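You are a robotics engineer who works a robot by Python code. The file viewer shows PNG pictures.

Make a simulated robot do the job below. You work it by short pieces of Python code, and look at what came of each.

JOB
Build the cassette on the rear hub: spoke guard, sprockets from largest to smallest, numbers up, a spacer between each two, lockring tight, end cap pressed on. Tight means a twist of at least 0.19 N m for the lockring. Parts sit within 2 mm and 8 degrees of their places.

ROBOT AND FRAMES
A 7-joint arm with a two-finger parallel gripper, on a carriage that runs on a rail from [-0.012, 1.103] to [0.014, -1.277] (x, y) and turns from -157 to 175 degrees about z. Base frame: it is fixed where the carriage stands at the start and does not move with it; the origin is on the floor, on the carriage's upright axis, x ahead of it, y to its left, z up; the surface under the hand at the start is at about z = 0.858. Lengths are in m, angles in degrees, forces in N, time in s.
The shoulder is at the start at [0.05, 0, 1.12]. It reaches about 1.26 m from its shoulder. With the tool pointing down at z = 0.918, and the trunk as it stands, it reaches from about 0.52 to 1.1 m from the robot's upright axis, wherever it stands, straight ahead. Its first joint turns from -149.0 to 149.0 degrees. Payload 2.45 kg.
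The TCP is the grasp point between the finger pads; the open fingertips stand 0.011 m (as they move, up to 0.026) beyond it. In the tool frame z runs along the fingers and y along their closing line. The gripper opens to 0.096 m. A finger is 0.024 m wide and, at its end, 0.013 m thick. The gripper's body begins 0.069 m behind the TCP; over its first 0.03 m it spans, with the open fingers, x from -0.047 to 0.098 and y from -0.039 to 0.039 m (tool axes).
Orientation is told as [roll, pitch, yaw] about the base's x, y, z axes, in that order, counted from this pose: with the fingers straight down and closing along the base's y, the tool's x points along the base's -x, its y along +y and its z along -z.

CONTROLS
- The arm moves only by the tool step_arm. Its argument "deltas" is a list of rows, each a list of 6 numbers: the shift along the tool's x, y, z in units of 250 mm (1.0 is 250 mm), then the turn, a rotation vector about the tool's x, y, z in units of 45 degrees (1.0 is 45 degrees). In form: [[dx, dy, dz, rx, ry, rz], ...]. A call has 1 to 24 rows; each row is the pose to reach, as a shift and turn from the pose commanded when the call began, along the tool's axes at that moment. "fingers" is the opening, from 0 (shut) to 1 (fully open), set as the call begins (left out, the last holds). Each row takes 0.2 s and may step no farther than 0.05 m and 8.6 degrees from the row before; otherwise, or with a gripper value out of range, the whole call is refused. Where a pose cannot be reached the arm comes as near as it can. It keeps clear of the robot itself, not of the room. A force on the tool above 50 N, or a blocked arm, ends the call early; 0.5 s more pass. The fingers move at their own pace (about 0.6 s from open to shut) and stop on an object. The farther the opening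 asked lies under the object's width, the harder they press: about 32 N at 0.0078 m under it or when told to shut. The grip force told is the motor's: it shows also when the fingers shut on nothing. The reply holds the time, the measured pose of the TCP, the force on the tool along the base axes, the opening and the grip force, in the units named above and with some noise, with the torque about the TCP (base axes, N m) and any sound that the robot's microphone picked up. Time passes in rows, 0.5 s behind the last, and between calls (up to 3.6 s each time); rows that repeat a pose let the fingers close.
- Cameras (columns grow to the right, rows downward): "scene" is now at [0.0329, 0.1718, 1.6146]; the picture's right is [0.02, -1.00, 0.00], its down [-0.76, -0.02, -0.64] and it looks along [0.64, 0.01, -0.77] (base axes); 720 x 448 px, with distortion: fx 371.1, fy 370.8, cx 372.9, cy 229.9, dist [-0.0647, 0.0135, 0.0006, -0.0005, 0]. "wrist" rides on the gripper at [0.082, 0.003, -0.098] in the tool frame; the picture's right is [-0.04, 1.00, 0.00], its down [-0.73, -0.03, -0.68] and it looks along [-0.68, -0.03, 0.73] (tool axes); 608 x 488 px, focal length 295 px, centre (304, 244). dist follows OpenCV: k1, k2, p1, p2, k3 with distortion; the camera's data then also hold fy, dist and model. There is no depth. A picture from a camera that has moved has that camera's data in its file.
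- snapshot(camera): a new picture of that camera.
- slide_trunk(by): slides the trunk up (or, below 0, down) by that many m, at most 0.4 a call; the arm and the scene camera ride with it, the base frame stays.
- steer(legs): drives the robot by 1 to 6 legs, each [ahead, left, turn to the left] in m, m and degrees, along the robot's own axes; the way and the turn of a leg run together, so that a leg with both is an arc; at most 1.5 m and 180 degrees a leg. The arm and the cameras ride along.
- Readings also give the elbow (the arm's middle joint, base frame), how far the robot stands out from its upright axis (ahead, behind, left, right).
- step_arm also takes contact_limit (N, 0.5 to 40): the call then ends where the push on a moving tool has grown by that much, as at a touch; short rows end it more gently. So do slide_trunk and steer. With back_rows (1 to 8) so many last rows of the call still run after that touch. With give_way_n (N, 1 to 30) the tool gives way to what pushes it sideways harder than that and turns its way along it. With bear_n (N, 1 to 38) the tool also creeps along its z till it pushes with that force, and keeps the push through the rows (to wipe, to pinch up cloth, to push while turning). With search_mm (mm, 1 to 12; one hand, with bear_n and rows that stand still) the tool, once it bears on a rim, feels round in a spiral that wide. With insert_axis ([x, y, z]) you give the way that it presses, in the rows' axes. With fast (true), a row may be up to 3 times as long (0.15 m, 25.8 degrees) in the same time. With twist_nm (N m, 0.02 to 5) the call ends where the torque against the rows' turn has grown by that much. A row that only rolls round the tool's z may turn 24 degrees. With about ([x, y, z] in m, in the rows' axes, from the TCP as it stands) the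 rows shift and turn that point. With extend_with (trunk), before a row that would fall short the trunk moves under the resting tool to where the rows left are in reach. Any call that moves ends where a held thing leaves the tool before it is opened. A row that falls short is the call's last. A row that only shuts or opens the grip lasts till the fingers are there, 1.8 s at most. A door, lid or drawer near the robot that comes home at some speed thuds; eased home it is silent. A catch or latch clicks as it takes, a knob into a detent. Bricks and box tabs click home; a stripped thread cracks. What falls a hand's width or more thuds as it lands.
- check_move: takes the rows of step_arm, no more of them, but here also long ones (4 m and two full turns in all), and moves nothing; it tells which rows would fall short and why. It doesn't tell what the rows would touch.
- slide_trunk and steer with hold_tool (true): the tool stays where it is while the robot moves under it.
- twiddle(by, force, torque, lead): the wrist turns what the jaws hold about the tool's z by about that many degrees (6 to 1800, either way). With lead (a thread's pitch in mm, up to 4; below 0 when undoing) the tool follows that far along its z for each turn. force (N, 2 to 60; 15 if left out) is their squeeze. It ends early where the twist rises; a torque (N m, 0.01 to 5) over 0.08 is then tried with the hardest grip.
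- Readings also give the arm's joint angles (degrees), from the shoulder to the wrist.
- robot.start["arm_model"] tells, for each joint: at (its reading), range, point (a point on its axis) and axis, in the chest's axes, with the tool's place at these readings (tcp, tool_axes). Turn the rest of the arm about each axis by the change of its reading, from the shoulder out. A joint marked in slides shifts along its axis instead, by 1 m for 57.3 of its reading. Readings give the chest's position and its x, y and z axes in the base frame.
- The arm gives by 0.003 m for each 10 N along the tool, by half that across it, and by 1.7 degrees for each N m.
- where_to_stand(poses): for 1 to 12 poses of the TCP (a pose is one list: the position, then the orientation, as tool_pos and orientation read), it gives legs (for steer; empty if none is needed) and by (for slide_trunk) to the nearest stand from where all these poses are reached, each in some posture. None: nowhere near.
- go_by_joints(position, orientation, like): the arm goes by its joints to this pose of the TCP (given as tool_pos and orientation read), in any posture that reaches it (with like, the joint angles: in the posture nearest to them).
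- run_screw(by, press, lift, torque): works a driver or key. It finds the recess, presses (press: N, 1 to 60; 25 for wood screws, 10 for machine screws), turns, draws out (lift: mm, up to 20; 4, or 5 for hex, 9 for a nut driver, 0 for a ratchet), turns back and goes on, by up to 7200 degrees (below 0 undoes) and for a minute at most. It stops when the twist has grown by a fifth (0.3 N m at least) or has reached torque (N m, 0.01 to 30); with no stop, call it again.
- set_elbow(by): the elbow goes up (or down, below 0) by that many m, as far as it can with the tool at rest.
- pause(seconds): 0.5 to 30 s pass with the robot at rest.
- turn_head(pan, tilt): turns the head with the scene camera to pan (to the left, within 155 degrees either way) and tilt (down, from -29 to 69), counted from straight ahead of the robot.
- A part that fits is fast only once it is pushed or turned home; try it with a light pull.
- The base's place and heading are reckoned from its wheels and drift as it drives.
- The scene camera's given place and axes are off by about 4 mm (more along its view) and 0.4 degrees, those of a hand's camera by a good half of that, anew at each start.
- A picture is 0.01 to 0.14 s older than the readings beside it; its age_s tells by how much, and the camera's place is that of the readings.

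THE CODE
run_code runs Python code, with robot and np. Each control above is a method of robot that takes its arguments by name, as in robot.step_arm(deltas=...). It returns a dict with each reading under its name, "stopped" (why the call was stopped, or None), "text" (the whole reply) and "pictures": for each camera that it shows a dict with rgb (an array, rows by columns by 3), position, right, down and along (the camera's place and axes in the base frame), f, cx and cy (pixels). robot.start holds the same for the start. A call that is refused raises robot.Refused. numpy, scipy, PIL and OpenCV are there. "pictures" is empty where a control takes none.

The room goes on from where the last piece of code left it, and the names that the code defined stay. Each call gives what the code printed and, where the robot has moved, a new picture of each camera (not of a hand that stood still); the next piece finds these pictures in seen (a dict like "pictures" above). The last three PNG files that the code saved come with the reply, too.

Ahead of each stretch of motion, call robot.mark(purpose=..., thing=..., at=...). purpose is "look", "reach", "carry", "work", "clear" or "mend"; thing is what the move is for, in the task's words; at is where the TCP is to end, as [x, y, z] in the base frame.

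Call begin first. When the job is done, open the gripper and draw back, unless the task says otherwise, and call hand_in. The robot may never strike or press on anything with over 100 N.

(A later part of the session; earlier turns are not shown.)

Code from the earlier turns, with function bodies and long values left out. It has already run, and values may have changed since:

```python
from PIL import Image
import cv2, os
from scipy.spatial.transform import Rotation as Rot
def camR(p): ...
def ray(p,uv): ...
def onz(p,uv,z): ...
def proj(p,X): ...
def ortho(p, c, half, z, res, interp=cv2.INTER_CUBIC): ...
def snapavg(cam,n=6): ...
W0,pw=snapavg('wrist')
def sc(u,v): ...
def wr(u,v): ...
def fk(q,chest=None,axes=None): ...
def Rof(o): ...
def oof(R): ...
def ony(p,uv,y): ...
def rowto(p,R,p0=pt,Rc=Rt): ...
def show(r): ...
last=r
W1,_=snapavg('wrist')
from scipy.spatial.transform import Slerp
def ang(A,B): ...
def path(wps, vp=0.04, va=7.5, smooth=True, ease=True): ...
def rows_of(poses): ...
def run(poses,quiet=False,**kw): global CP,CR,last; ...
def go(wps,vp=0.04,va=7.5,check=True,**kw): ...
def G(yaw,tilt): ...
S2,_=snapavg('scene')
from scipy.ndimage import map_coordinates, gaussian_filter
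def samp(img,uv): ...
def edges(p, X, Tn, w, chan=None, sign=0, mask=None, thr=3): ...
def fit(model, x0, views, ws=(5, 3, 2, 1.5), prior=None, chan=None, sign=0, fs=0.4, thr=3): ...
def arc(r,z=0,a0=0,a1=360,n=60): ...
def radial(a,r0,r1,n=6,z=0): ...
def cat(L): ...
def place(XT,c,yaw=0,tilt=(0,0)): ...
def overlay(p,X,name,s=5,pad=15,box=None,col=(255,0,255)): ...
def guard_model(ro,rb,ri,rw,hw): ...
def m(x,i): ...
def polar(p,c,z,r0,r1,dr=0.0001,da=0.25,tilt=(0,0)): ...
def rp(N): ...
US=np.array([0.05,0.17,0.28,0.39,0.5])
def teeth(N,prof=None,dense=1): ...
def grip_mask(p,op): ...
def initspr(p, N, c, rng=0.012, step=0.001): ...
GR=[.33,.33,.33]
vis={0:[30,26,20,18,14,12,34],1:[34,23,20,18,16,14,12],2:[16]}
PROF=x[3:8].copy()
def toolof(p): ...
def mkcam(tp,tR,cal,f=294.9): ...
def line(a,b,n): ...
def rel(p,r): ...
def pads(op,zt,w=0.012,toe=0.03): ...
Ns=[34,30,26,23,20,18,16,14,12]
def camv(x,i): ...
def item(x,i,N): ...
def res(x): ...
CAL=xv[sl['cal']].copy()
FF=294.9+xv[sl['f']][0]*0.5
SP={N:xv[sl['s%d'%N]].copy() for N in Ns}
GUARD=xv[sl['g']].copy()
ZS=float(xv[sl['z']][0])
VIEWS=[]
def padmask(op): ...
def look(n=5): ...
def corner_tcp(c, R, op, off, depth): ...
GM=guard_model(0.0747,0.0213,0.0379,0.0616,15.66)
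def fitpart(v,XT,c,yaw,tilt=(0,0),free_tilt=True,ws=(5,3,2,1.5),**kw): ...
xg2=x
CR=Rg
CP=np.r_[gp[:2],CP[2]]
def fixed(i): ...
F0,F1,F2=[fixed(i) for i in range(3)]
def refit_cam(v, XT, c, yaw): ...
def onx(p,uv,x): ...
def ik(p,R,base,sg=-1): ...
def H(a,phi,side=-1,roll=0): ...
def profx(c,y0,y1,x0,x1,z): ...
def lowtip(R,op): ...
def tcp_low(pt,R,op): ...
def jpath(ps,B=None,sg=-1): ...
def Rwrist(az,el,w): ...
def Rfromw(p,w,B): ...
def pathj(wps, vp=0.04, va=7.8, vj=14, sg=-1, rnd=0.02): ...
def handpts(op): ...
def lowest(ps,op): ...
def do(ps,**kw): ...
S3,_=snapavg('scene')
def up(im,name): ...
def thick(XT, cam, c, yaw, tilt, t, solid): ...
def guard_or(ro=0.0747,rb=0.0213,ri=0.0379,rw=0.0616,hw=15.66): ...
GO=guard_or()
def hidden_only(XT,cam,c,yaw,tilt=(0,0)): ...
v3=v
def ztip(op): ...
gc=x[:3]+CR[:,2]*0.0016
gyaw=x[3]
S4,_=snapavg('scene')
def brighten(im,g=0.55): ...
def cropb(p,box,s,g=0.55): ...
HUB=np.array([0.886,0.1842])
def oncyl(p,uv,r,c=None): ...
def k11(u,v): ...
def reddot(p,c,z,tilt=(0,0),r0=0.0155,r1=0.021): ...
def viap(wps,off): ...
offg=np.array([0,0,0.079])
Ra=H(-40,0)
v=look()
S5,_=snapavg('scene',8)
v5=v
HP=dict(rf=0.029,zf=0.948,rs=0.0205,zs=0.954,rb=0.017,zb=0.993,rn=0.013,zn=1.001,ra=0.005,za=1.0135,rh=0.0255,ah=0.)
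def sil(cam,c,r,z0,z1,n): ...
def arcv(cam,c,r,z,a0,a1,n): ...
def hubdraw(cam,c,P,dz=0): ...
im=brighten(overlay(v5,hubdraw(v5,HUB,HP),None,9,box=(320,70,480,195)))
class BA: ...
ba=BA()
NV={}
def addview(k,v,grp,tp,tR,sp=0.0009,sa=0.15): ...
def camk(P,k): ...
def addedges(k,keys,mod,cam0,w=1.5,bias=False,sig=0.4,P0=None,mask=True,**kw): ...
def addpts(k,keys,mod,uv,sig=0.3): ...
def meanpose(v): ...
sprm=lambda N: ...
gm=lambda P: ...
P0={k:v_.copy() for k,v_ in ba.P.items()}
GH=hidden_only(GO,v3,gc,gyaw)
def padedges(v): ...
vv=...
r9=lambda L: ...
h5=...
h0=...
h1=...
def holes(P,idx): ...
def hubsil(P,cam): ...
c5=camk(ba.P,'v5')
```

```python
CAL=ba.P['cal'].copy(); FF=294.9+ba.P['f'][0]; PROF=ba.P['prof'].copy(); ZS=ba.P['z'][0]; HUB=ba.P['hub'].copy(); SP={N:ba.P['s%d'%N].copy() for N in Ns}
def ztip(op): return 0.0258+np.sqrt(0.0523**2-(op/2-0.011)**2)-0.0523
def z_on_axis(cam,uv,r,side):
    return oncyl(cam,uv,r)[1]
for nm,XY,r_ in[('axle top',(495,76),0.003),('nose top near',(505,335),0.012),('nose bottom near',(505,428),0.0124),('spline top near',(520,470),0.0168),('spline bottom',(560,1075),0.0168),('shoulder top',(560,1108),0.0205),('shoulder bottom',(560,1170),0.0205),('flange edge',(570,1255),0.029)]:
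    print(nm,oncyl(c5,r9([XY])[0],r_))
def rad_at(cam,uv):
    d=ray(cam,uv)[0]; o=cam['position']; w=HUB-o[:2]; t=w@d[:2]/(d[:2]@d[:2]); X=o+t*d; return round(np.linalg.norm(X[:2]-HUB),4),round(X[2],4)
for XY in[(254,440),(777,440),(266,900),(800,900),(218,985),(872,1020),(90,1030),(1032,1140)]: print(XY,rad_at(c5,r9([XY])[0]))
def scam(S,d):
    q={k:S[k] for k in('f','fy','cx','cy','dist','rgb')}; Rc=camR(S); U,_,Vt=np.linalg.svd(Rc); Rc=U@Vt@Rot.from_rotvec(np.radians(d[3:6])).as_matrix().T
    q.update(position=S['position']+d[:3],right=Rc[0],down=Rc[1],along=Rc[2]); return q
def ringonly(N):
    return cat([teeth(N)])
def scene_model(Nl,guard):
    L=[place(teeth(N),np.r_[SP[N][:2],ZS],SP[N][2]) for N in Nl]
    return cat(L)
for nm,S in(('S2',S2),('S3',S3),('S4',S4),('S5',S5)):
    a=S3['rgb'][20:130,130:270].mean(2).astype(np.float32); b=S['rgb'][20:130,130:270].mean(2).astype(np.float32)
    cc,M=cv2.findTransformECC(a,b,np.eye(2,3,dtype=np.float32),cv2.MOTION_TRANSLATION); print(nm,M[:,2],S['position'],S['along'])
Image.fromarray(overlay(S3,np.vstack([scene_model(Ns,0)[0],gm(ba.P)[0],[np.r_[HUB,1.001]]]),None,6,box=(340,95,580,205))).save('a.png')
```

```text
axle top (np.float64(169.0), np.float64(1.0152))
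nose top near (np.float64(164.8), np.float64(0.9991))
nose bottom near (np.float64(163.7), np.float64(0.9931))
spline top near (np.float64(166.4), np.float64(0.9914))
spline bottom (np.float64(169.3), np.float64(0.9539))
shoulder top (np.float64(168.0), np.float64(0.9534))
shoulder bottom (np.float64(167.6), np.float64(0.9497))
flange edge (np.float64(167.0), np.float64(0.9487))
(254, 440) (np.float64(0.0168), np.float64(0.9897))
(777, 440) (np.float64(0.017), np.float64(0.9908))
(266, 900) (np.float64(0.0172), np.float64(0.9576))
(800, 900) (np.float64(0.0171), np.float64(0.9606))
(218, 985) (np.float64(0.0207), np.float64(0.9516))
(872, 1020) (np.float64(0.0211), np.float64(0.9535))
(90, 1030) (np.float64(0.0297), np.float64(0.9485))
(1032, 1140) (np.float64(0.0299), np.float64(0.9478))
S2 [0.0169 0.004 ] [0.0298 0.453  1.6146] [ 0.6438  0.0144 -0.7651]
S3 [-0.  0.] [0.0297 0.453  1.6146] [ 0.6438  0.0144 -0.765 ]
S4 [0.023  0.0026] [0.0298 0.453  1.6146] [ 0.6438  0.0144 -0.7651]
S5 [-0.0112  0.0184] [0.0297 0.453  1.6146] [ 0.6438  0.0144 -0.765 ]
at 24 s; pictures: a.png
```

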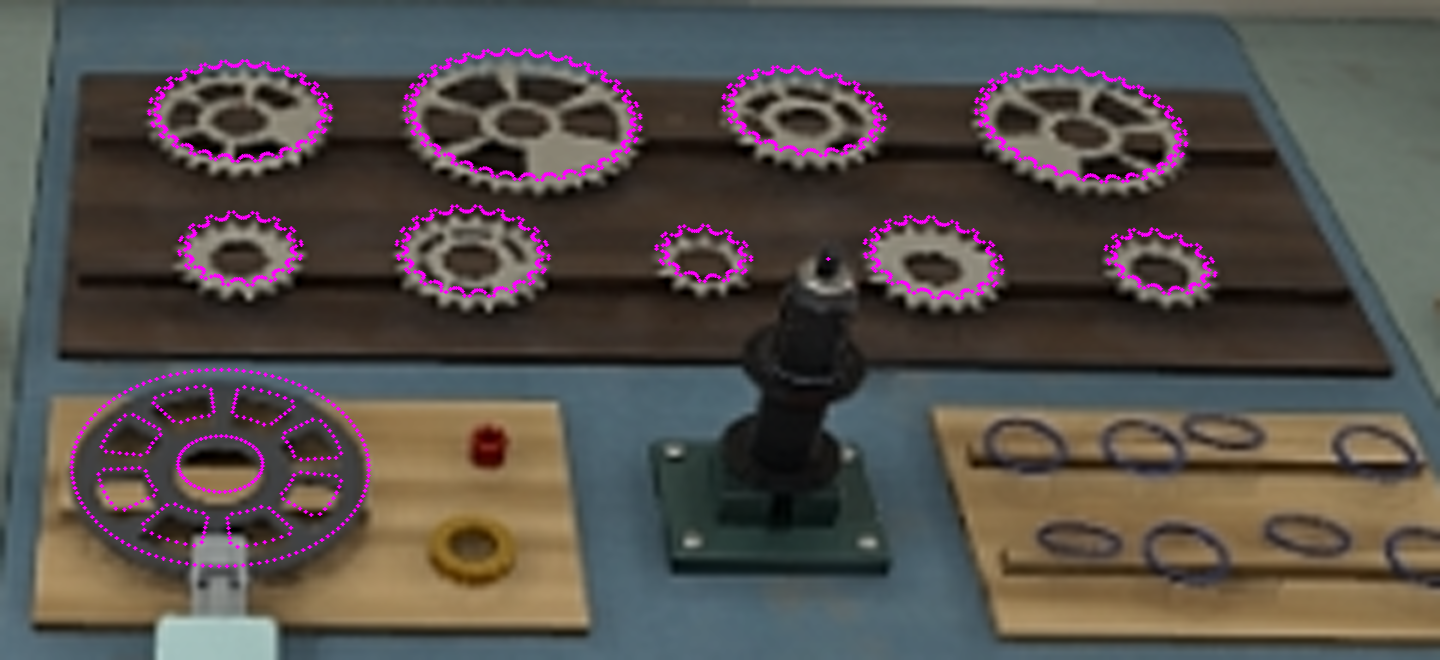

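```python
def scenefit(S,XT,d0,ws=(1.5,1,1),extra=None):
    def m(x,i): return (scam(S,x),)+XT
    S=dict(S); S.pop('_lin',None)
    return fit(m,d0,[S],ws=ws,prior=lambda x:x/np.array([.005]*3+[.4]*3)*0.3,fs=0.3)
def ringpts(N):
    X,T=teeth(N); k=np.isin(np.arange(len(X))%8,[0,7]); return X[k],T[k]
Gt=gm(ba.P); c1=dict(S3)
kk=np.linalg.norm(Gt[0][:,:2]-[0.83,0.462],axis=1)>0.035
XT=cat([place(teeth(N),np.r_[SP[N][:2],ZS-0.0003],SP[N][2]) for N in Ns]+[(Gt[0][kk]-[0,0,0.0008],Gt[1][kk])])
# start: tilt so that the model drops 1.7 px
d0=np.array([0,0,0,0,-0.26,0.]); print(proj(scam(S3,d0),np.r_[HUB,1.])-proj(S3,np.r_[HUB,1.]))
if (proj(scam(S3,d0),np.r_[HUB,1.])-proj(S3,np.r_[HUB,1.]))[1]<0: d0=-d0
dS,e,n=scenefit(S3,XT,d0); print(dS,e,n)
SC=scam(S3,dS)
Image.fromarray(brighten(overlay(SC,np.vstack([arcv(SC,HUB,0.0297,0.9485,0,360,40)[0],arcv(SC,HUB,0.0124,1.0,0,360,16)[0],[np.r_[HUB,1.015]]]),None,16,box=(445,130,500,185)))).save('a.png')
# tool pose of v5 in the BA frame
d=ba.P['v5']; Tp=NV['v5'][2]+d[:3]; TR=Rot.from_rotvec(np.radians(d[3:])).as_matrix()@NV['v5'][3]
print('true-cmd',Tp-CP,np.degrees(Rot.from_matrix(TR@CR.T).as_rotvec()))
cgw=Tp+TR@offg; print('expected guard',cgw)
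S5c=dict(SC); S5c['rgb']=S5['rgb']; S5c.pop('_lin',None)
Gk=place(GM,cgw,21.4-40)[0]; kk=np.linalg.norm(Gk[:,:2]-Tp[:2],axis=1)>0.04; GMk=(GM[0][kk],GM[1][kk])
x,e,n=fit(lambda x,_:(S5c,)+place(GMk,np.r_[x[:2],cgw[2]],x[2]),np.r_[cgw[:2],21.4-40],[S5c],ws=(1.5,1,1),fs=0.3); print(x,e,n,'hub',HUB)
Image.fromarray(overlay(S5c,place(GM,np.r_[x[:2],cgw[2]],x[2])[0],None,16,box=(445,108,515,155))).save('b.png'); xgs=x
up(brighten(overlay(c5,np.vstack([place(arc(0.0748,n=400),np.r_[x[:2],cgw[2]+s*0.001])[0] for s in(-1,1)]),None,10,box=(280,150,330,290))),'c.png')
```

```text
[-0.1305  1.7588]
[ 0.0029 -0.     -0.005  -0.127  -0.37    0.0602] 0.36460976927570876 [1828]
true-cmd [-0.0003  0.0012 -0.0012] [ 0.2957 -0.0744  0.334 ]
expected guard [0.886  0.1857 1.0306]
[  0.8849   0.1864 -19.2709] 0.2055667482498917 [311] hub [0.8865 0.1824]
at 24 s; pictures: a.png, b.png, c.png
```

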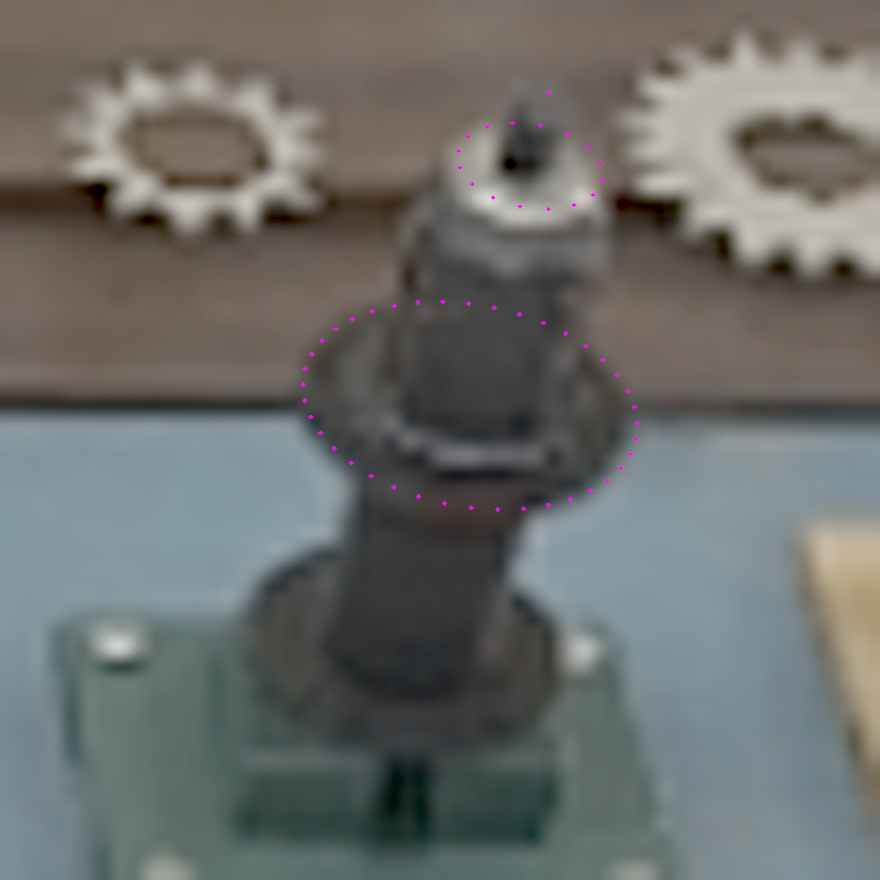

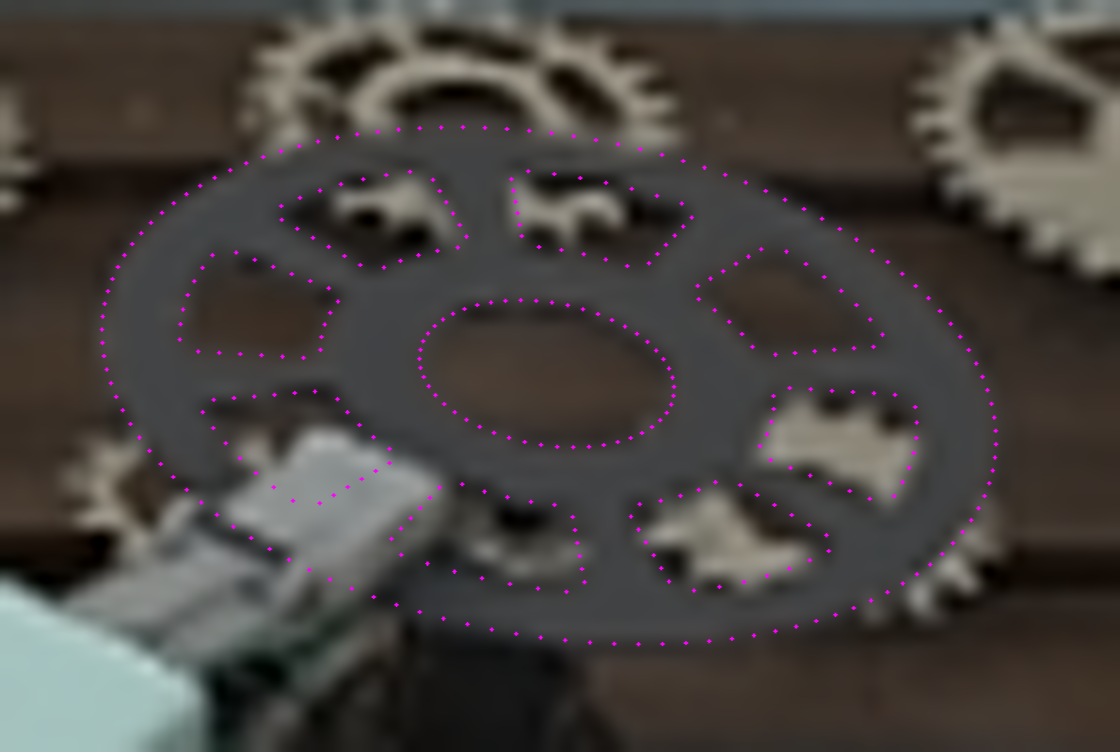

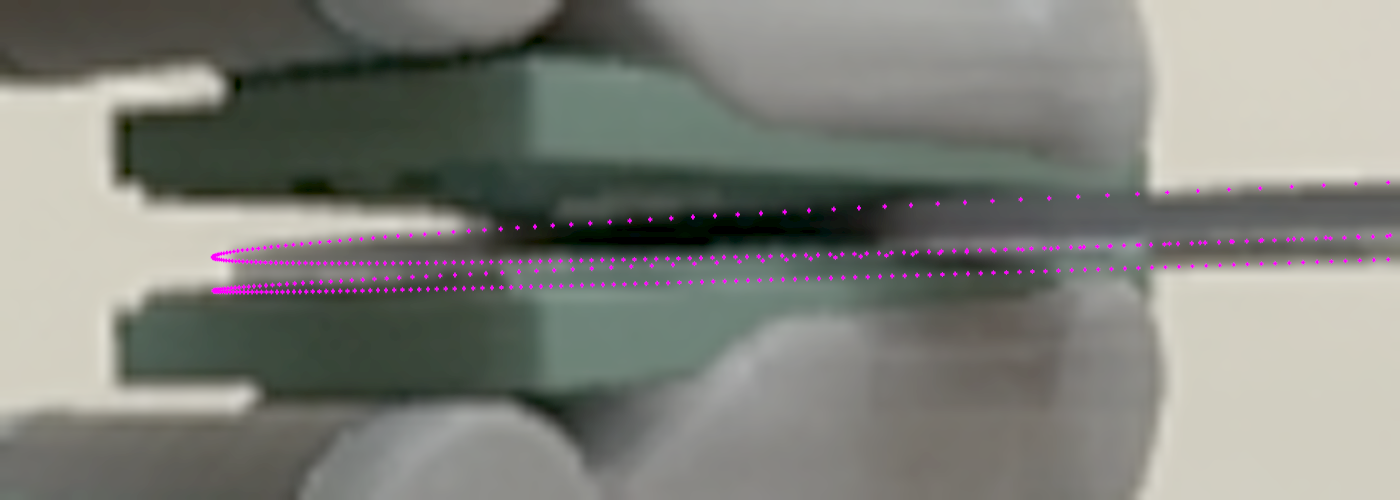

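```python
def hubedges(cam,c,dz=0,Q=None,parts='anbf'):
    Q=HQ if Q is None else Q; L=[]
    if 'a' in parts:
        L+=[sil(cam,c,0.0047,1.003+dz,1.012+dz,8),arcv(cam,c,0.0036,Q[0]+dz,*( (130,230) if cam['position'][2]>1.015 else (-50,50)),5)]
    if 'n' in parts: L+=[sil(cam,c,0.0124,0.9945+dz,0.998+dz,5)]
    if 'b' in parts: L+=[sil(cam,c,Q[1],0.905+dz,0.935+dz,12)]
    if 'f' in parts: L+=[arcv(cam,c,Q[2],Q[3]+dz,85,125,10),arcv(cam,c,Q[2],Q[3]+dz,-125,-85,10),arcv(cam,c,Q[2],Q[4]+dz,-70,70,24)]
    return cat(L)
HQ=np.array([1.015,0.017,0.0297,0.891,0.888])
print(oncyl(c5,(574,128),0.0297),rad_at(c5,(480,103)),rad_at(c5,(480,162)))
HQ[4]=oncyl(c5,(574,128),0.0297)[1]; HQ[3]=HQ[4]+0.003; HQ[1]=rad_at(c5,(480,103))[0]
c5.pop('_lin',None)
x,e,n=fit(lambda x,_:(c5,)+hubedges(c5,HUB,0,x),HQ,[c5],ws=(3,2,1.5),thr=2); print(x,e,n); HQ=x
up(brighten(overlay(c5,hubedges(c5,HUB)[0],None,5,box=(320,60,600,210))),'b.png')
CPw=CP+np.r_[HUB-cgw[:2],0]
r=go([(CPw-[0,0,0.015],Ra),(CPw-[0,0,1.0306-0.958],Ra)],vp=0.008,contact_limit=4)
v=look()
def findhub(v,c0,dz0=0,parts='anbf',ws=(3,2,1.5),pr=0.003):
    v.pop('_lin',None)
    x,e,n=fit(lambda x,_:(v,)+hubedges(v,x[:2],x[2],None,parts),np.r_[c0,dz0],[v],ws=ws,thr=2,prior=lambda x:(x-np.r_[c0,dz0])/pr*0.3); return x,e,n
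xh,e,n=findhub(v,(CP+CR@offg)[:2],0.001); print('hub',xh,e,n,'guard',CP+CR@offg)
up(brighten(overlay(v,hubedges(v,xh[:2],xh[2])[0],None,5,box=(190,30,450,290))),'a.png')
```

```text
(np.float64(165.3), np.float64(0.8903)) (np.float64(0.0171), np.float64(0.9252)) (np.float64(0.0169), np.float64(0.92))
[1.015  0.0167 0.0298 0.8935 0.8903] 0.11793412660868756 [95]
{'stopped': None, 'clock': 27.1, 'tool_pos': [0.8273, 0.2326, 0.959], 'orientation': [-89.8, -0.3, 50.1], 'wrist_force': [-0.1, 0.4, -0.8], 'moment': [0.08, 0.0, 0.04], 'opening': 0.0022, 'grip_force': 28.1, 'joint angles': [-8.3, 75.5, 4.2, 6.2, -102.6, -49.7, 19.4], 'robot x, y, heading': [-0.0022, 0.2814, 0.0], 'chest position': [-0.0031, 0.2812, 1.1208]}
{"joints allow a turn about the tool's z of": [150.0, -190.0]}
  meas-cmd mm [ 1.3303  0.9428 -0.4   ] deg [ 0.3584 -0.0393  0.1005]
hub [0.8872 0.1822 0.0002] 0.29313211550775653 [97] guard [0.8865 0.1809 0.9594]
at 27 s; pictures: scene, wrist, b.png, a.png
```

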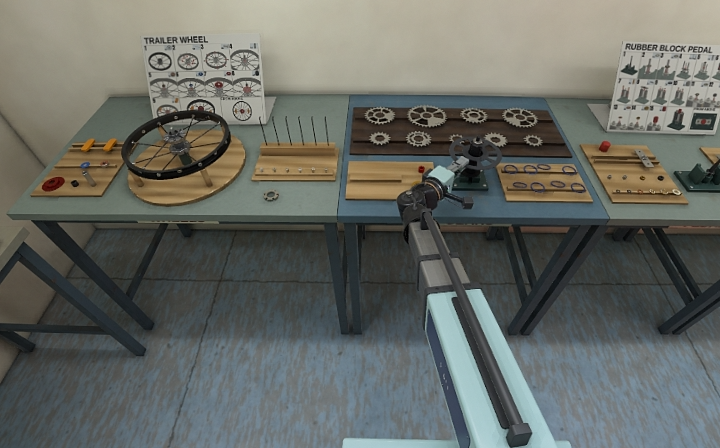

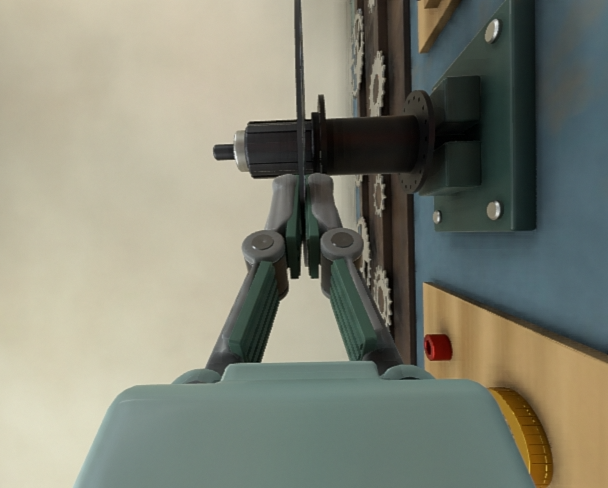

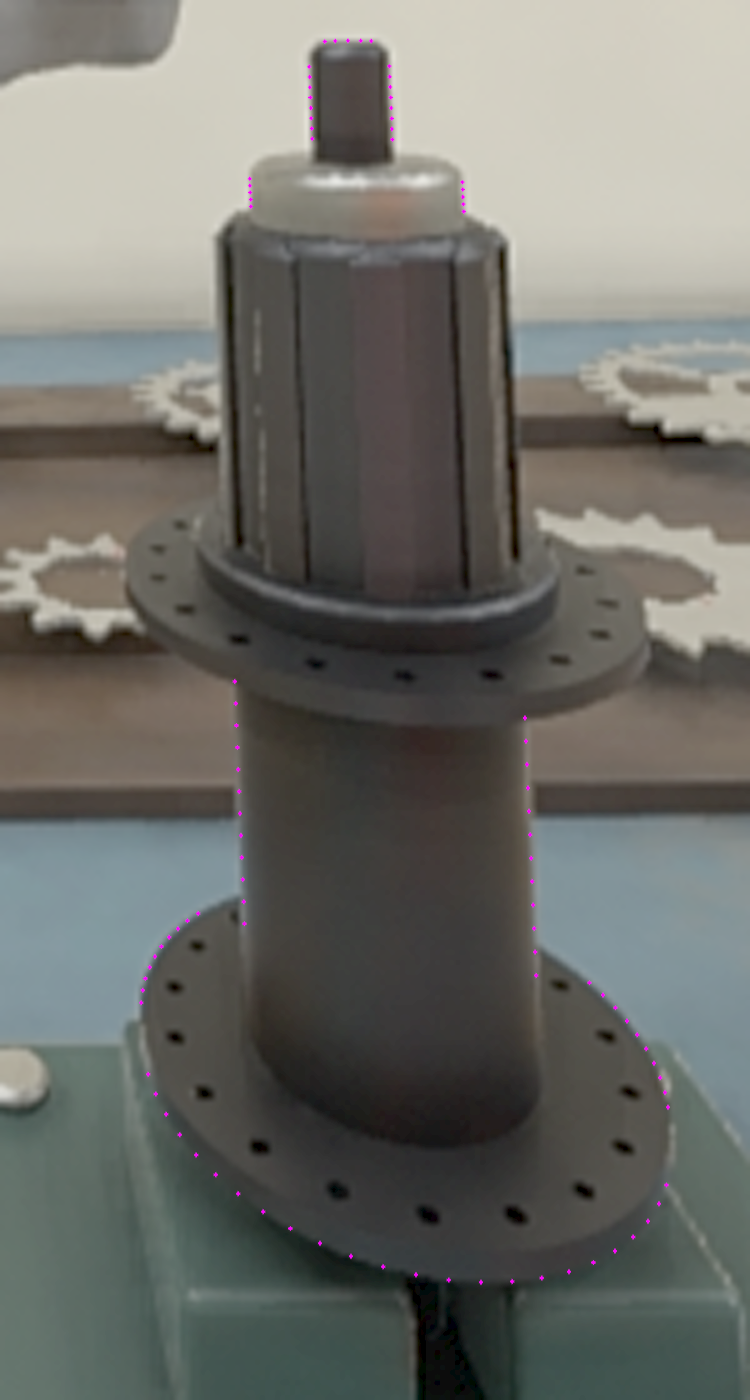

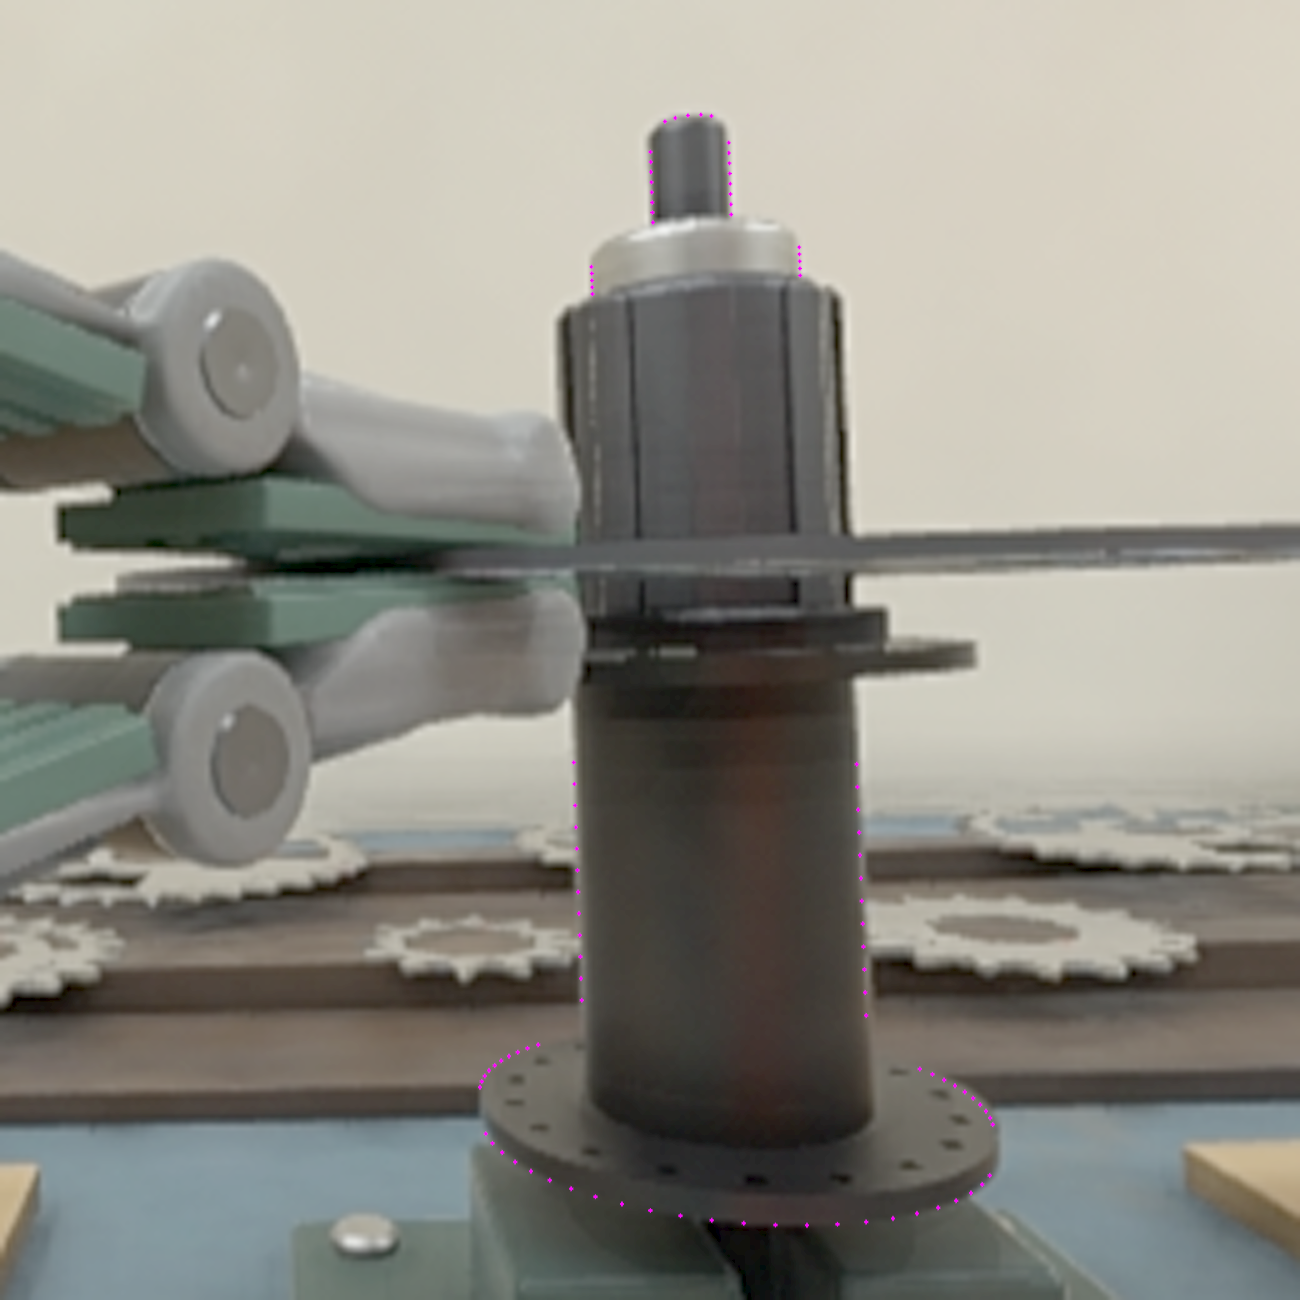

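```python
def recam(v): 
    q=mkcam(v['CP'],v['CR'],CAL,FF); v.update(q); v.pop('_lin',None); return v
def tiltcam(v,piv,t):
    D=Rot.from_rotvec(np.radians([t[0],t[1],0])).as_matrix(); q=dict(v); q['position']=piv+D@(v['position']-piv)
    for k in('right','down','along'): q[k]=D@v[k]
    return q
def findhub(v,c0,dz0=0,parts='anbf',ws=(3,2,1.5),pr=0.003,zp=None):
    v.pop('_lin',None); piv=np.r_[c0,v['CP'][2] if zp is None else zp]
    def m(x,_):
        c=tiltcam(v,piv,x[3:5]); return (c,)+hubedges(c,x[:2],x[2],None,parts)
    x0=np.r_[c0,dz0,0,0]
    x,e,n=fit(m,x0,[v],ws=ws,thr=2,prior=lambda x:(x-x0)/np.array([pr]*3+[.3,.3])*0.3); return x,e,n
v6=v
print(findhub(recam(v5),[0.8865,0.181],0.001),v5['CP']+v5['CR']@offg)
print(findhub(v6,[0.8865,0.181],0.001),CP+CR@offg)
```

```text
(array([ 0.8865,  0.1809,  0.0014,  0.293 , -0.0813]), 0.11349091037959674, [95]) [0.886  0.1842 1.032 ]
(array([0.8872, 0.1821, 0.0002, 0.3274, 0.0167]), 0.11112650540268536, [96]) [0.8865 0.1809 0.9594]
at 27 s; pictures: none, as the robot has not moved
```

```python
p1=CP+[0.0007,0.0012,-0.002]; p2=p1.copy(); p2[2]=0.9495+0.0002+0.0012
r=go([(p1,Ra),(p2,Ra)],vp=0.002,contact_limit=2.5)
if r['stopped']: CR=Ra; CP=np.r_[p2[:2],r['tool_pos'][2]]
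v=look(); xh,e,n=findhub(v,(CP+CR@offg)[:2],0.000); print('hub',xh,e,n,'guard',CP+CR@offg)
up(cropb(v,(255,50,355,270),7),'a.png')
```

```text
{'stopped': None, 'clock': 28.7, 'tool_pos': [0.8276, 0.2325, 0.9506], 'orientation': [-89.9, -0.3, 50.1], 'wrist_force': [0.5, 0.4, 0.4], 'moment': [-0.08, -0.04, 0.05], 'opening': 0.0022, 'grip_force': 28.0, 'joint angles': [-8.4, 74.8, 4.3, 6.3, -103.2, -49.9, 20.3], 'robot x, y, heading': [-0.0022, 0.2814, 0.0], 'chest position': [-0.0032, 0.2813, 1.1208]}
{"joints allow a turn about the tool's z of": [150.0, -190.0]}
  meas-cmd mm [ 0.9303 -0.3572 -0.3   ] deg [ 0.2942 -0.116   0.1003]
hub [ 0.8864  0.1821  0.0003  0.3257 -0.1389] 0.11556035072339 [93] guard [0.8872 0.1821 0.9509]
at 29 s; pictures: scene, wrist, a.png
```

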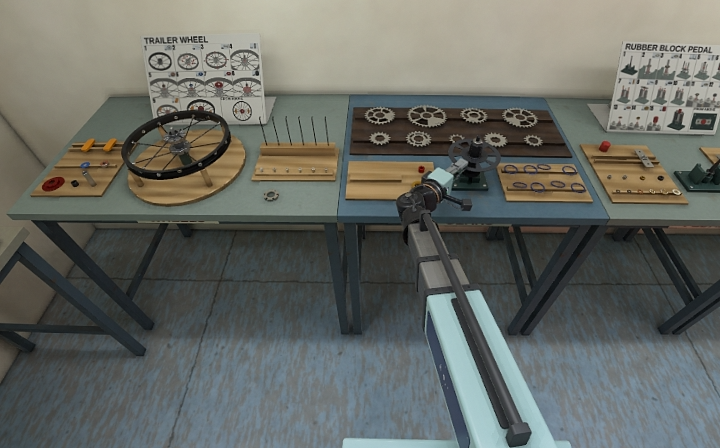

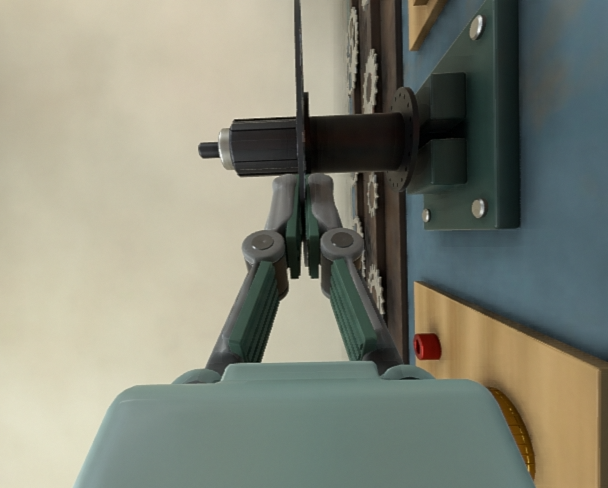

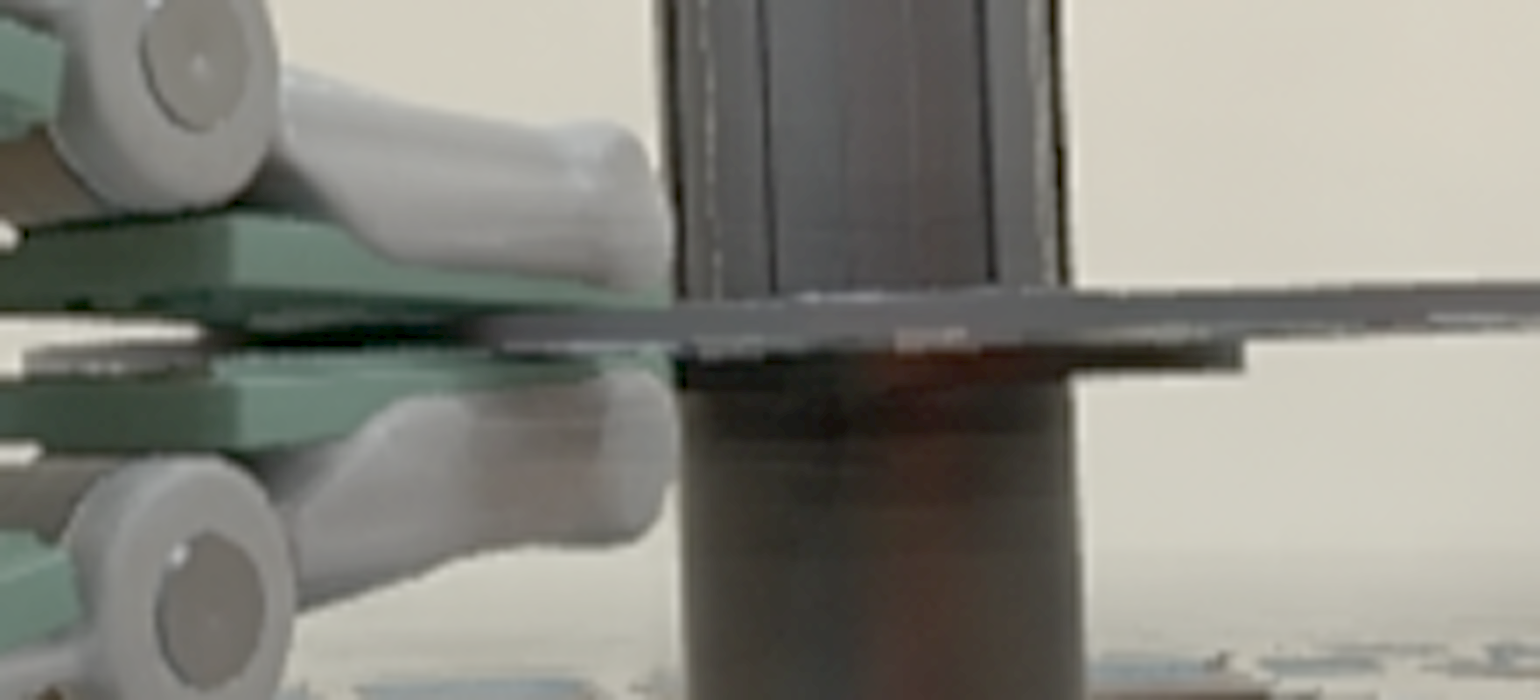

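```python
def boxpts(lo,hi,n=(4,4,4)):
    g=np.stack(np.meshgrid(*[np.linspace(a,b,k) for a,b,k in zip(lo,hi,n)],indexing='ij'),-1).reshape(-1,3); return g
def handmodel(op):
    zt=ztip(op); D={}
    F=[];K=[]
    for s in(-1,1):
        y=op/2
        F+=[np.c_[boxpts((-.012,y,zt-.04),(.012,y+.0125,zt),(3,2,5)),np.zeros(30)]*[1,s,1,1]]
        K+=[[x,s*(y+.012),zt-.048,.0085] for x in(-.008,0,.008)]
        K+=[[x,s*((y+.012)*(1-t)+.023*t),(zt-.048)*(1-t)-.074*t,.0075] for x in(-.006,.006) for t in(.3,.6,.9)]
    D['finger']=np.vstack(F); D['knuckle']=np.array(K)
    b=boxpts((-.047,-.039,-.125),(.035,.039,-.069),(5,5,3)); D['body']=np.c_[b,np.zeros(len(b))]
    b=boxpts((.068,-.018,-.128),(.104,.022,-.088),(3,3,3)); D['camera']=np.vstack([np.c_[b,np.zeros(len(b))],[[.045,0,-.135,.012],[.06,0,-.128,.012]]])
    D['wrist']=np.array([[0,0,-.135,.044],[0,0,-.16,.046],[0,0,-.185,.05],[0,0,-.2166,.058]])
    return D
OBST={'guard':(HUB,0.075,0.947,0.9515),'hub':(HUB,0.017,0.88,1.0),'axle':(HUB,0.005,1.0,1.015),'lock':((0.842,0.335),0.021,0.858,0.871),'cap':((0.919,0.324),0.010,0.858,0.875)}
for N in Ns: OBST[N]=(SP[N][:2],rp(N)+0.004,0.869,0.871)
BOXES={'nearrail':((1.058,-0.15,0.85),(1.08,0.54,0.869)),'farrail':((1.197,-0.15,0.85),(1.223,0.54,0.869)),'boards':((0.79,-0.16,0.8),(1.272,0.555,0.8585)),'table':((0.72,-2,0.8),(1.4,2,0.852))}
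def sdist(X,skip=()):
    out={}
    for k,(c,r_,z0,z1) in OBST.items():
        if k in skip: continue
        dr=np.linalg.norm(X[:,:2]-np.array(c),axis=1)-r_; dz=np.maximum(z0-X[:,2],X[:,2]-z1)
        out[k]=(np.minimum(np.maximum(dr,dz),0)+np.hypot(np.maximum(dr,0),np.maximum(dz,0))-X[:,3]).min()
    for k,(lo,hi) in BOXES.items():
        if k in skip: continue
        q=np.maximum(np.array(lo)-X[:,:3],X[:,:3]-np.array(hi)); out[k]=(np.minimum(q.max(1),0)+np.linalg.norm(np.maximum(q,0),axis=1)-X[:,3]).min()
    return out
def clear(ps,op,B=None,skip=(),held=None,top=5,start=True):
    B=np.array(last['chest position'] if B is None else B); M=handmodel(op); best={}
    if held is not None: M['held']=np.c_[held,np.zeros(len(held))]
    seq=([(CP,CR)] if start else [])+list(ps); dense=[seq[0]+(0,)]
    for i in range(1,len(seq)):
        for t in(.33,.67,1): dense.append((seq[i-1][0]*(1-t)+seq[i][0]*t,Slerp([0,1],Rot.from_matrix([seq[i-1][1],seq[i][1]]))(t).as_matrix(),i-1+t))
    for p,R,i in dense:
        W=p-R[:,2]*0.2166; S_=B+[0.05,0,0]; d=(S_-W)/np.linalg.norm(S_-W)
        parts={k:np.c_[m[:,:3]@R.T+p,m[:,3]] for k,m in M.items()}; parts['arm']=np.c_[W+np.arange(0.04,0.42,0.03)[:,None]*d,np.full(13,0.045)]
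        for k,X in parts.items():
            for o,dd in sdist(X,skip).items():
                if (k,o) not in best or dd<best[k,o][0]: best[k,o]=(dd,i)
    return [(k,round(b[0]*1000,1),round(b[1],1)) for k,b in sorted(best.items(),key=lambda t:t[1][0])[:top]]
def prepush(N,a,phi,side,op,gap=0.008,h=0.003):
    R=H(a,phi,side); d=np.array([np.cos(np.radians(a)),np.sin(np.radians(a)),0])
    return tcp_low(np.r_[SP[N][:2],ZS+h]-d*(rp(N)+0.0036+gap),R,op),R,d
OP=0.022
pre,Rp,dirp=prepush(34,-12,27,-1,OP,h=0.005)
wps=[(CP-CR[:,2]*0.04,CR),((0.86,0.35,1.02),H(-30,10)),((1.06,0.335,0.985),Rp),(pre+[0,0,0.03],Rp),(pre,Rp)]
ps=path(wps,0.035,7); print(len(ps),jpath(ps).round(1)[::3]); print(clear(ps[2:],OP,start=False,top=8))
```

```text
15 [[  -9.6   74.4    0.6 -102.9  -51.4   20.1]
 [ -14.2   80.7    0.6  -90.   -47.6    6.7]
 [ -12.8   85.4    0.7  -72.3  -38.8  -11.7]
 [  -8.2   86.9    0.8  -47.   -31.   -37.8]
 [  -4.8   84.8    0.9  -34.6  -27.   -50.6]]
[(('finger', 20), np.float64(3.1), 12), (('finger', 'boards'), np.float64(6.5), 12), (('knuckle', 20), np.float64(7.7), 12), (('finger', 34), np.float64(9.2), 12), (('knuckle', 'nearrail'), np.float64(9.9), 12), (('finger', 'table'), np.float64(13.0), 12), (('finger', 'nearrail'), np.float64(16.3), 12), (('knuckle', 'boards'), np.float64(20.2), 12)]
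at 29 s; pictures: none, as the robot has not moved
```

```python
robot.mark(purpose='clear',thing='spoke guard',at=list(map(float,CP-CR[:,2]*0.04)))
pb=CP-CR[:,2]*0.036
r=run([(CP,CR),(CP,CR),(CP-CR[:,2]*0.008,CR),(CP-CR[:,2]*0.022,CR),(pb,CR)],fingers=OP/0.096)
pre,Rp,dirp=prepush(34,-12,27,-1,OP,h=0.011)
robot.mark(purpose='reach',thing='34-tooth sprocket',at=list(map(float,pre)))
wps=[((0.86,0.35,1.02),H(-30,10)),((1.06,0.335,0.975),Rp),(pre+[0,0,0.02],Rp),(pre,Rp)]
ps=path(wps,0.03,6); print(len(ps),clear(ps,OP))
r=do(ps)
v=look(); S6,_=snapavg('scene')
def sprXT(N,cam,c,yaw,tilt=(0,0)): return hidden_only(teeth(N),cam,c,yaw,tilt)
up(overlay(v,place(teeth(34),np.r_[SP[34][:2],ZS],SP[34][2])[0],None,5,box=(220,0,400,290)),'a.png')
```

```text
{'stopped': None, 'clock': 30.8, 'tool_pos': [0.8008, 0.2565, 0.951], 'orientation': [-90.2, -0.3, 50.2], 'wrist_force': [0.8, 1.0, -0.5], 'moment': [0.0, 0.01, 0.01], 'opening': 0.0221, 'grip_force': 0.1, 'joint angles': [-11.0, 74.2, 3.7, 5.6, -102.6, -52.5, 20.3], 'robot x, y, heading': [-0.0022, 0.2813, 0.0], 'chest position': [-0.0032, 0.2813, 1.1208]}
{"joints allow a turn about the tool's z of": [150.0, -190.0]}
  meas-cmd mm [1.7079 0.5025 0.1   ] deg [ 0.1019 -0.3459  0.1995]
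16 [(('finger', 20), np.float64(7.2), 16), (('finger', 'boards'), np.float64(12.5), 16), (('finger', 34), np.float64(13.3), 16), (('knuckle', 20), np.float64(13.7), 16), (('finger', 'guard'), np.float64(14.7), 0.7)]
{'stopped': None, 'clock': 34.7, 'tool_pos': [1.1158, 0.306, 0.9055], 'orientation': [-63.4, -0.1, 78.0], 'wrist_force': [-0.1, 0.1, 0.1], 'moment': [0.0, 0.01, 0.02], 'opening': 0.0221, 'grip_force': 0.1, 'joint angles': [-4.3, 82.4, 11.4, 13.2, -37.2, -24.6, -47.8], 'robot x, y, heading': [-0.0022, 0.2814, 0.0], 'chest position': [-0.0031, 0.2813, 1.1208]}
{"joints allow a turn about the tool's z of": [220.0, -120.0]}
  meas-cmd mm [ 2.4565 -0.3938  1.8362] deg [ 0.0146 -0.4121 -0.0003]
at 35 s; pictures: scene, wrist, a.png
```

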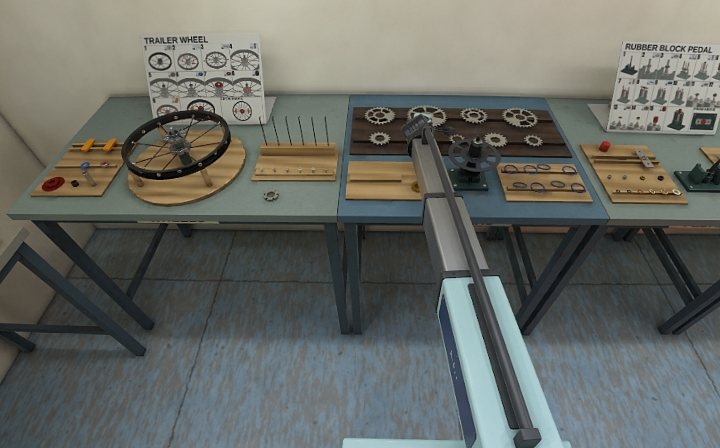

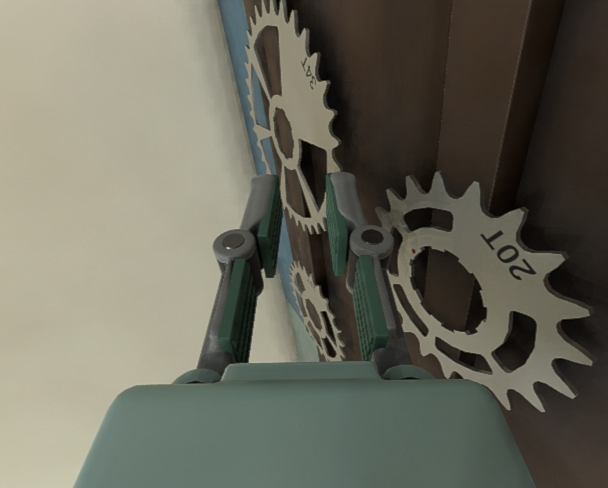

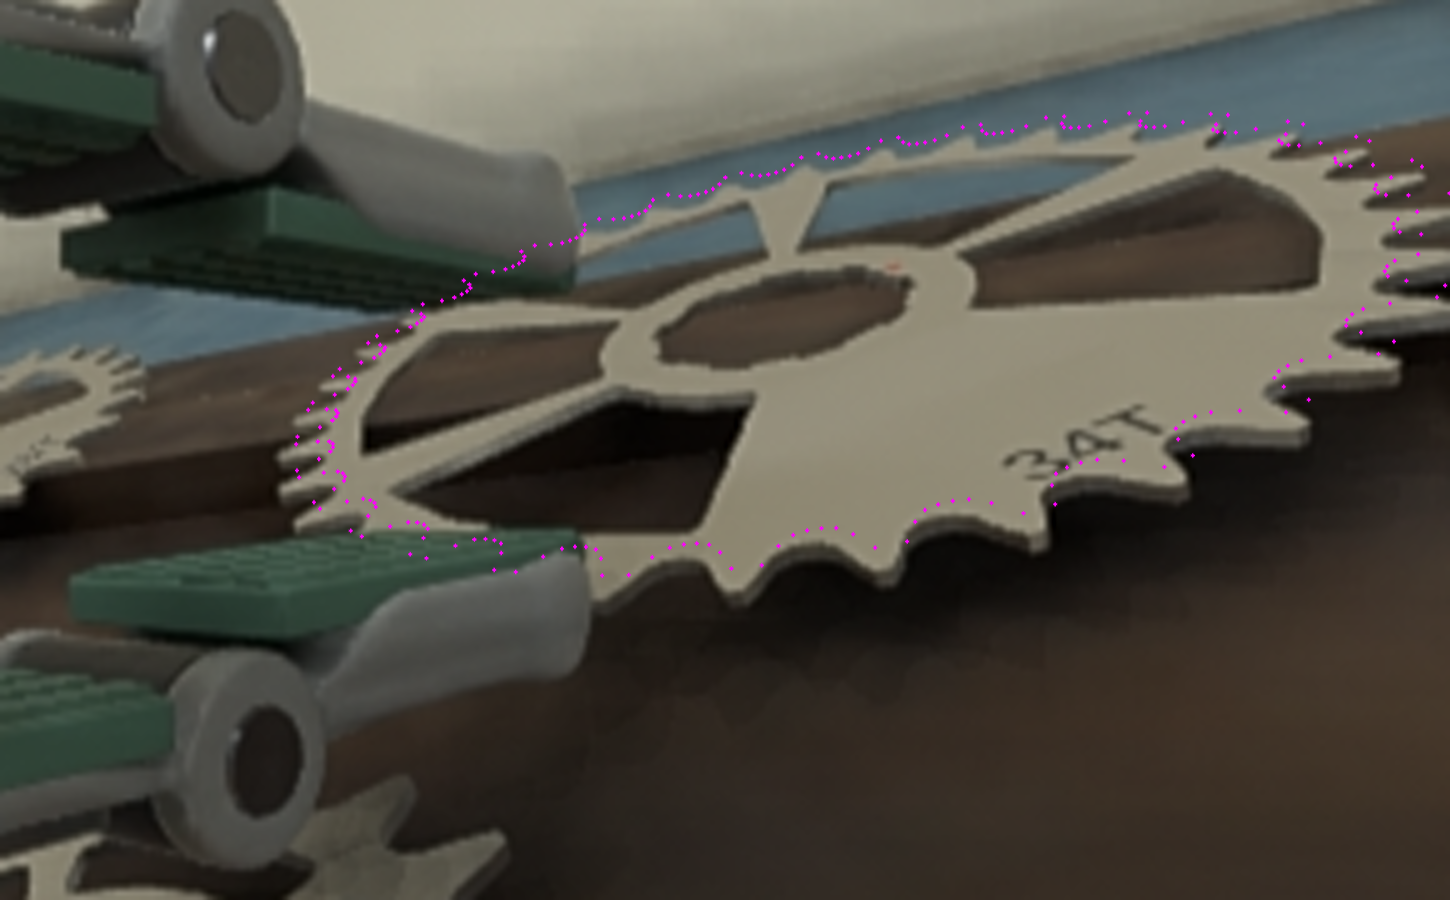

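```python
DOT={34:-50.5,30:-135.3,26:-5,23:-101.9,20:-30,18:-155.6,16:-65.2,14:-121.6,12:-21}
YAW={}
for N in Ns:
    p_=360/N; g=SP[N][2]+p_/2; YAW[N]=g+round((DOT[N]-3.7-g)/p_)*p_
print(YAW)
neg=lambda a:(a[0],-a[1])
def rotz(XT,a): return place(XT,[0,0,0],a)
SQ=np.array([0.0162,0.0174,0.0243,-0.0098,0.,53.])   # tab r, gap r, ring r, window outer (from pitch radius), window from, to
def teethD(N,prof=None):
    prof=PROF if prof is None else prof
    u=np.r_[-US[::-1],US]; rr=rp(N)+np.r_[prof[::-1],prof]
    a=(np.arange(N)[:,None]+0.5+u[None])*2*np.pi/N; V=np.stack([rr*np.cos(a),rr*np.sin(a),0*a],-1)
    M=(V[:,1:]+V[:,:-1])/2; T=V[:,1:]-V[:,:-1]; M=M.reshape(-1,3); T=T.reshape(-1,3)
    return M,T/np.linalg.norm(T,axis=1,keepdims=True)
def spro(N,Q=None,prof=None,bore=True,win=True):
    Q=SQ if Q is None else Q; L=[teethD(N,prof)]
    if bore:
        for k in range(9): L+=[neg(arc(Q[0],0,40*k-6,40*k+(14 if k==0 else 6),3)),neg(arc(Q[1],0,40*k+(21 if k==0 else 14),40*k+26,3))]
    if win and N>=20:
        ro=rp(N)+Q[3]
        for k in(0,1,2,3,5):
            a0,a1=60*k+Q[4],60*k+Q[5]; L+=[arc(Q[2],0,a0+6,a1-6,6),neg(arc(ro,0,a0+5,a1-5,8))]
            if N>=23: L+=[neg(radial(a0,Q[2]+.003,ro-.003,N//4)),radial(a1,Q[2]+.003,ro-.003,N//4)]
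    return cat(L)
def score(v,XT,c,yaw,tilt,d=1.0,sg=1):
    X,T=place(XT,c,yaw,tilt); uv=proj(v,X); t=proj(v,X+T*1e-4)-uv; t/=np.linalg.norm(t,axis=1,keepdims=True)+1e-12; n=np.c_[t[:,1],-t[:,0]]
    if '_g' not in v: v['_g']=gaussian_filter(v['rgb'].astype(np.float32).mean(2),0.7)
    Hh,Ww=v['_g'].shape; ok=(uv[:,0]>2)&(uv[:,0]<Ww-3)&(uv[:,1]>2)&(uv[:,1]<Hh-3)
    if v.get('mask') is not None: ok&=~v['mask'][np.clip(uv[:,1].astype(int),0,Hh-1),np.clip(uv[:,0].astype(int),0,Ww-1)]
    a=uv+d*n;b=uv-d*n
    g=map_coordinates(v['_g'],[a[:,1],a[:,0]],order=1,mode='nearest')-map_coordinates(v['_g'],[b[:,1],b[:,0]],order=1,mode='nearest')
    return np.sum(np.tanh(sg*g/40)*ok)/len(g)
from scipy.optimize import differential_evolution
def coarse(v,XT,c,yaw,tilt=(0,0),rng=(.005,.005,.005,3,0.01,0.01),sg=1,seed=1):
    x0=np.r_[c,yaw,tilt]; rng=np.array(rng)
    s=differential_evolution(lambda x:-score(v,XT,x[:3],x[3],x[4:6],1.0,sg),list(zip(x0-rng,x0+rng)),popsize=12,maxiter=60,tol=1e-3,seed=seed,polish=False,x0=x0); return s.x,-s.fun
def findspr(v,N,c,yaw,tilt=(0,0),rng=(.005,.005,.005,3,0.5,0.5),free_tilt=True):
    XT=spro(N); x,s_=coarse(v,XT,c,yaw,tilt,rng)
    x,e,n=fitpart(v,XT,x[:3],x[3],x[4:6] if free_tilt else np.array(tilt,float),free_tilt,ws=(1.5,1.2,1),chan=GR,sign=1); print(N,x,'score',round(s_,2),'res',round(e,2),n); return x
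x34=findspr(v,34,np.r_[SP[34][:2],ZS],YAW[34]); x20=findspr(v,20,x34[:3]+np.r_[SP[20][:2]-SP[34][:2],0],YAW[20])
def m(x,_):
    return (v,)+cat([place(spro(34,x[12:18],x[18:23]),x[:3],x[3],x[4:6]),place(spro(20,x[12:18],x[18:23]),x[6:9],x[9],x[10:12])])
x,e,n=fit(m,np.r_[x34,x20,SQ,PROF],[v],ws=(2.5,2,1.5),chan=GR,sign=1,prior=lambda x:np.r_[(x[18:23]-PROF)/0.0005,(x[4:6]-x[10:12])/0.05,(x[2]-x[8])/0.0002]); print(x,e,n)
up(overlay(v,m(x,0)[1],None,3.4,box=(220,0,608,420)),'a.png')
```

```text
{34: np.float64(-54.380163154160954), 30: np.float64(-139.32206033637357), 26: np.float64(-9.340292068459043), 23: np.float64(-105.20911820500166), 20: np.float64(-34.38815540986634), 18: np.float64(-159.3461773457985), 16: np.float64(-69.38897262844185), 14: np.float64(-124.3523975388853), 12: np.float64(-24.35055316050847)}
34 [  1.2079   0.2871   0.87   -54.1836  -0.1188   0.3453] score 0.58 res 0.17 [394]
20 [  1.068    0.3251   0.8708 -34.2082  -0.2104   0.483 ] score 0.3 res 0.16 [111]
[  1.2085   0.2872   0.8697 -54.2044  -0.1029   0.3408   1.0681   0.3252   0.8707 -34.2505  -0.1041   0.3418   0.0162   0.0174   0.0244  -0.0089   5.6686
  54.1664   0.0036   0.0006  -0.0031  -0.0034  -0.0043] 0.13205927352288363 [543]
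at 35 s; pictures: a.png
```

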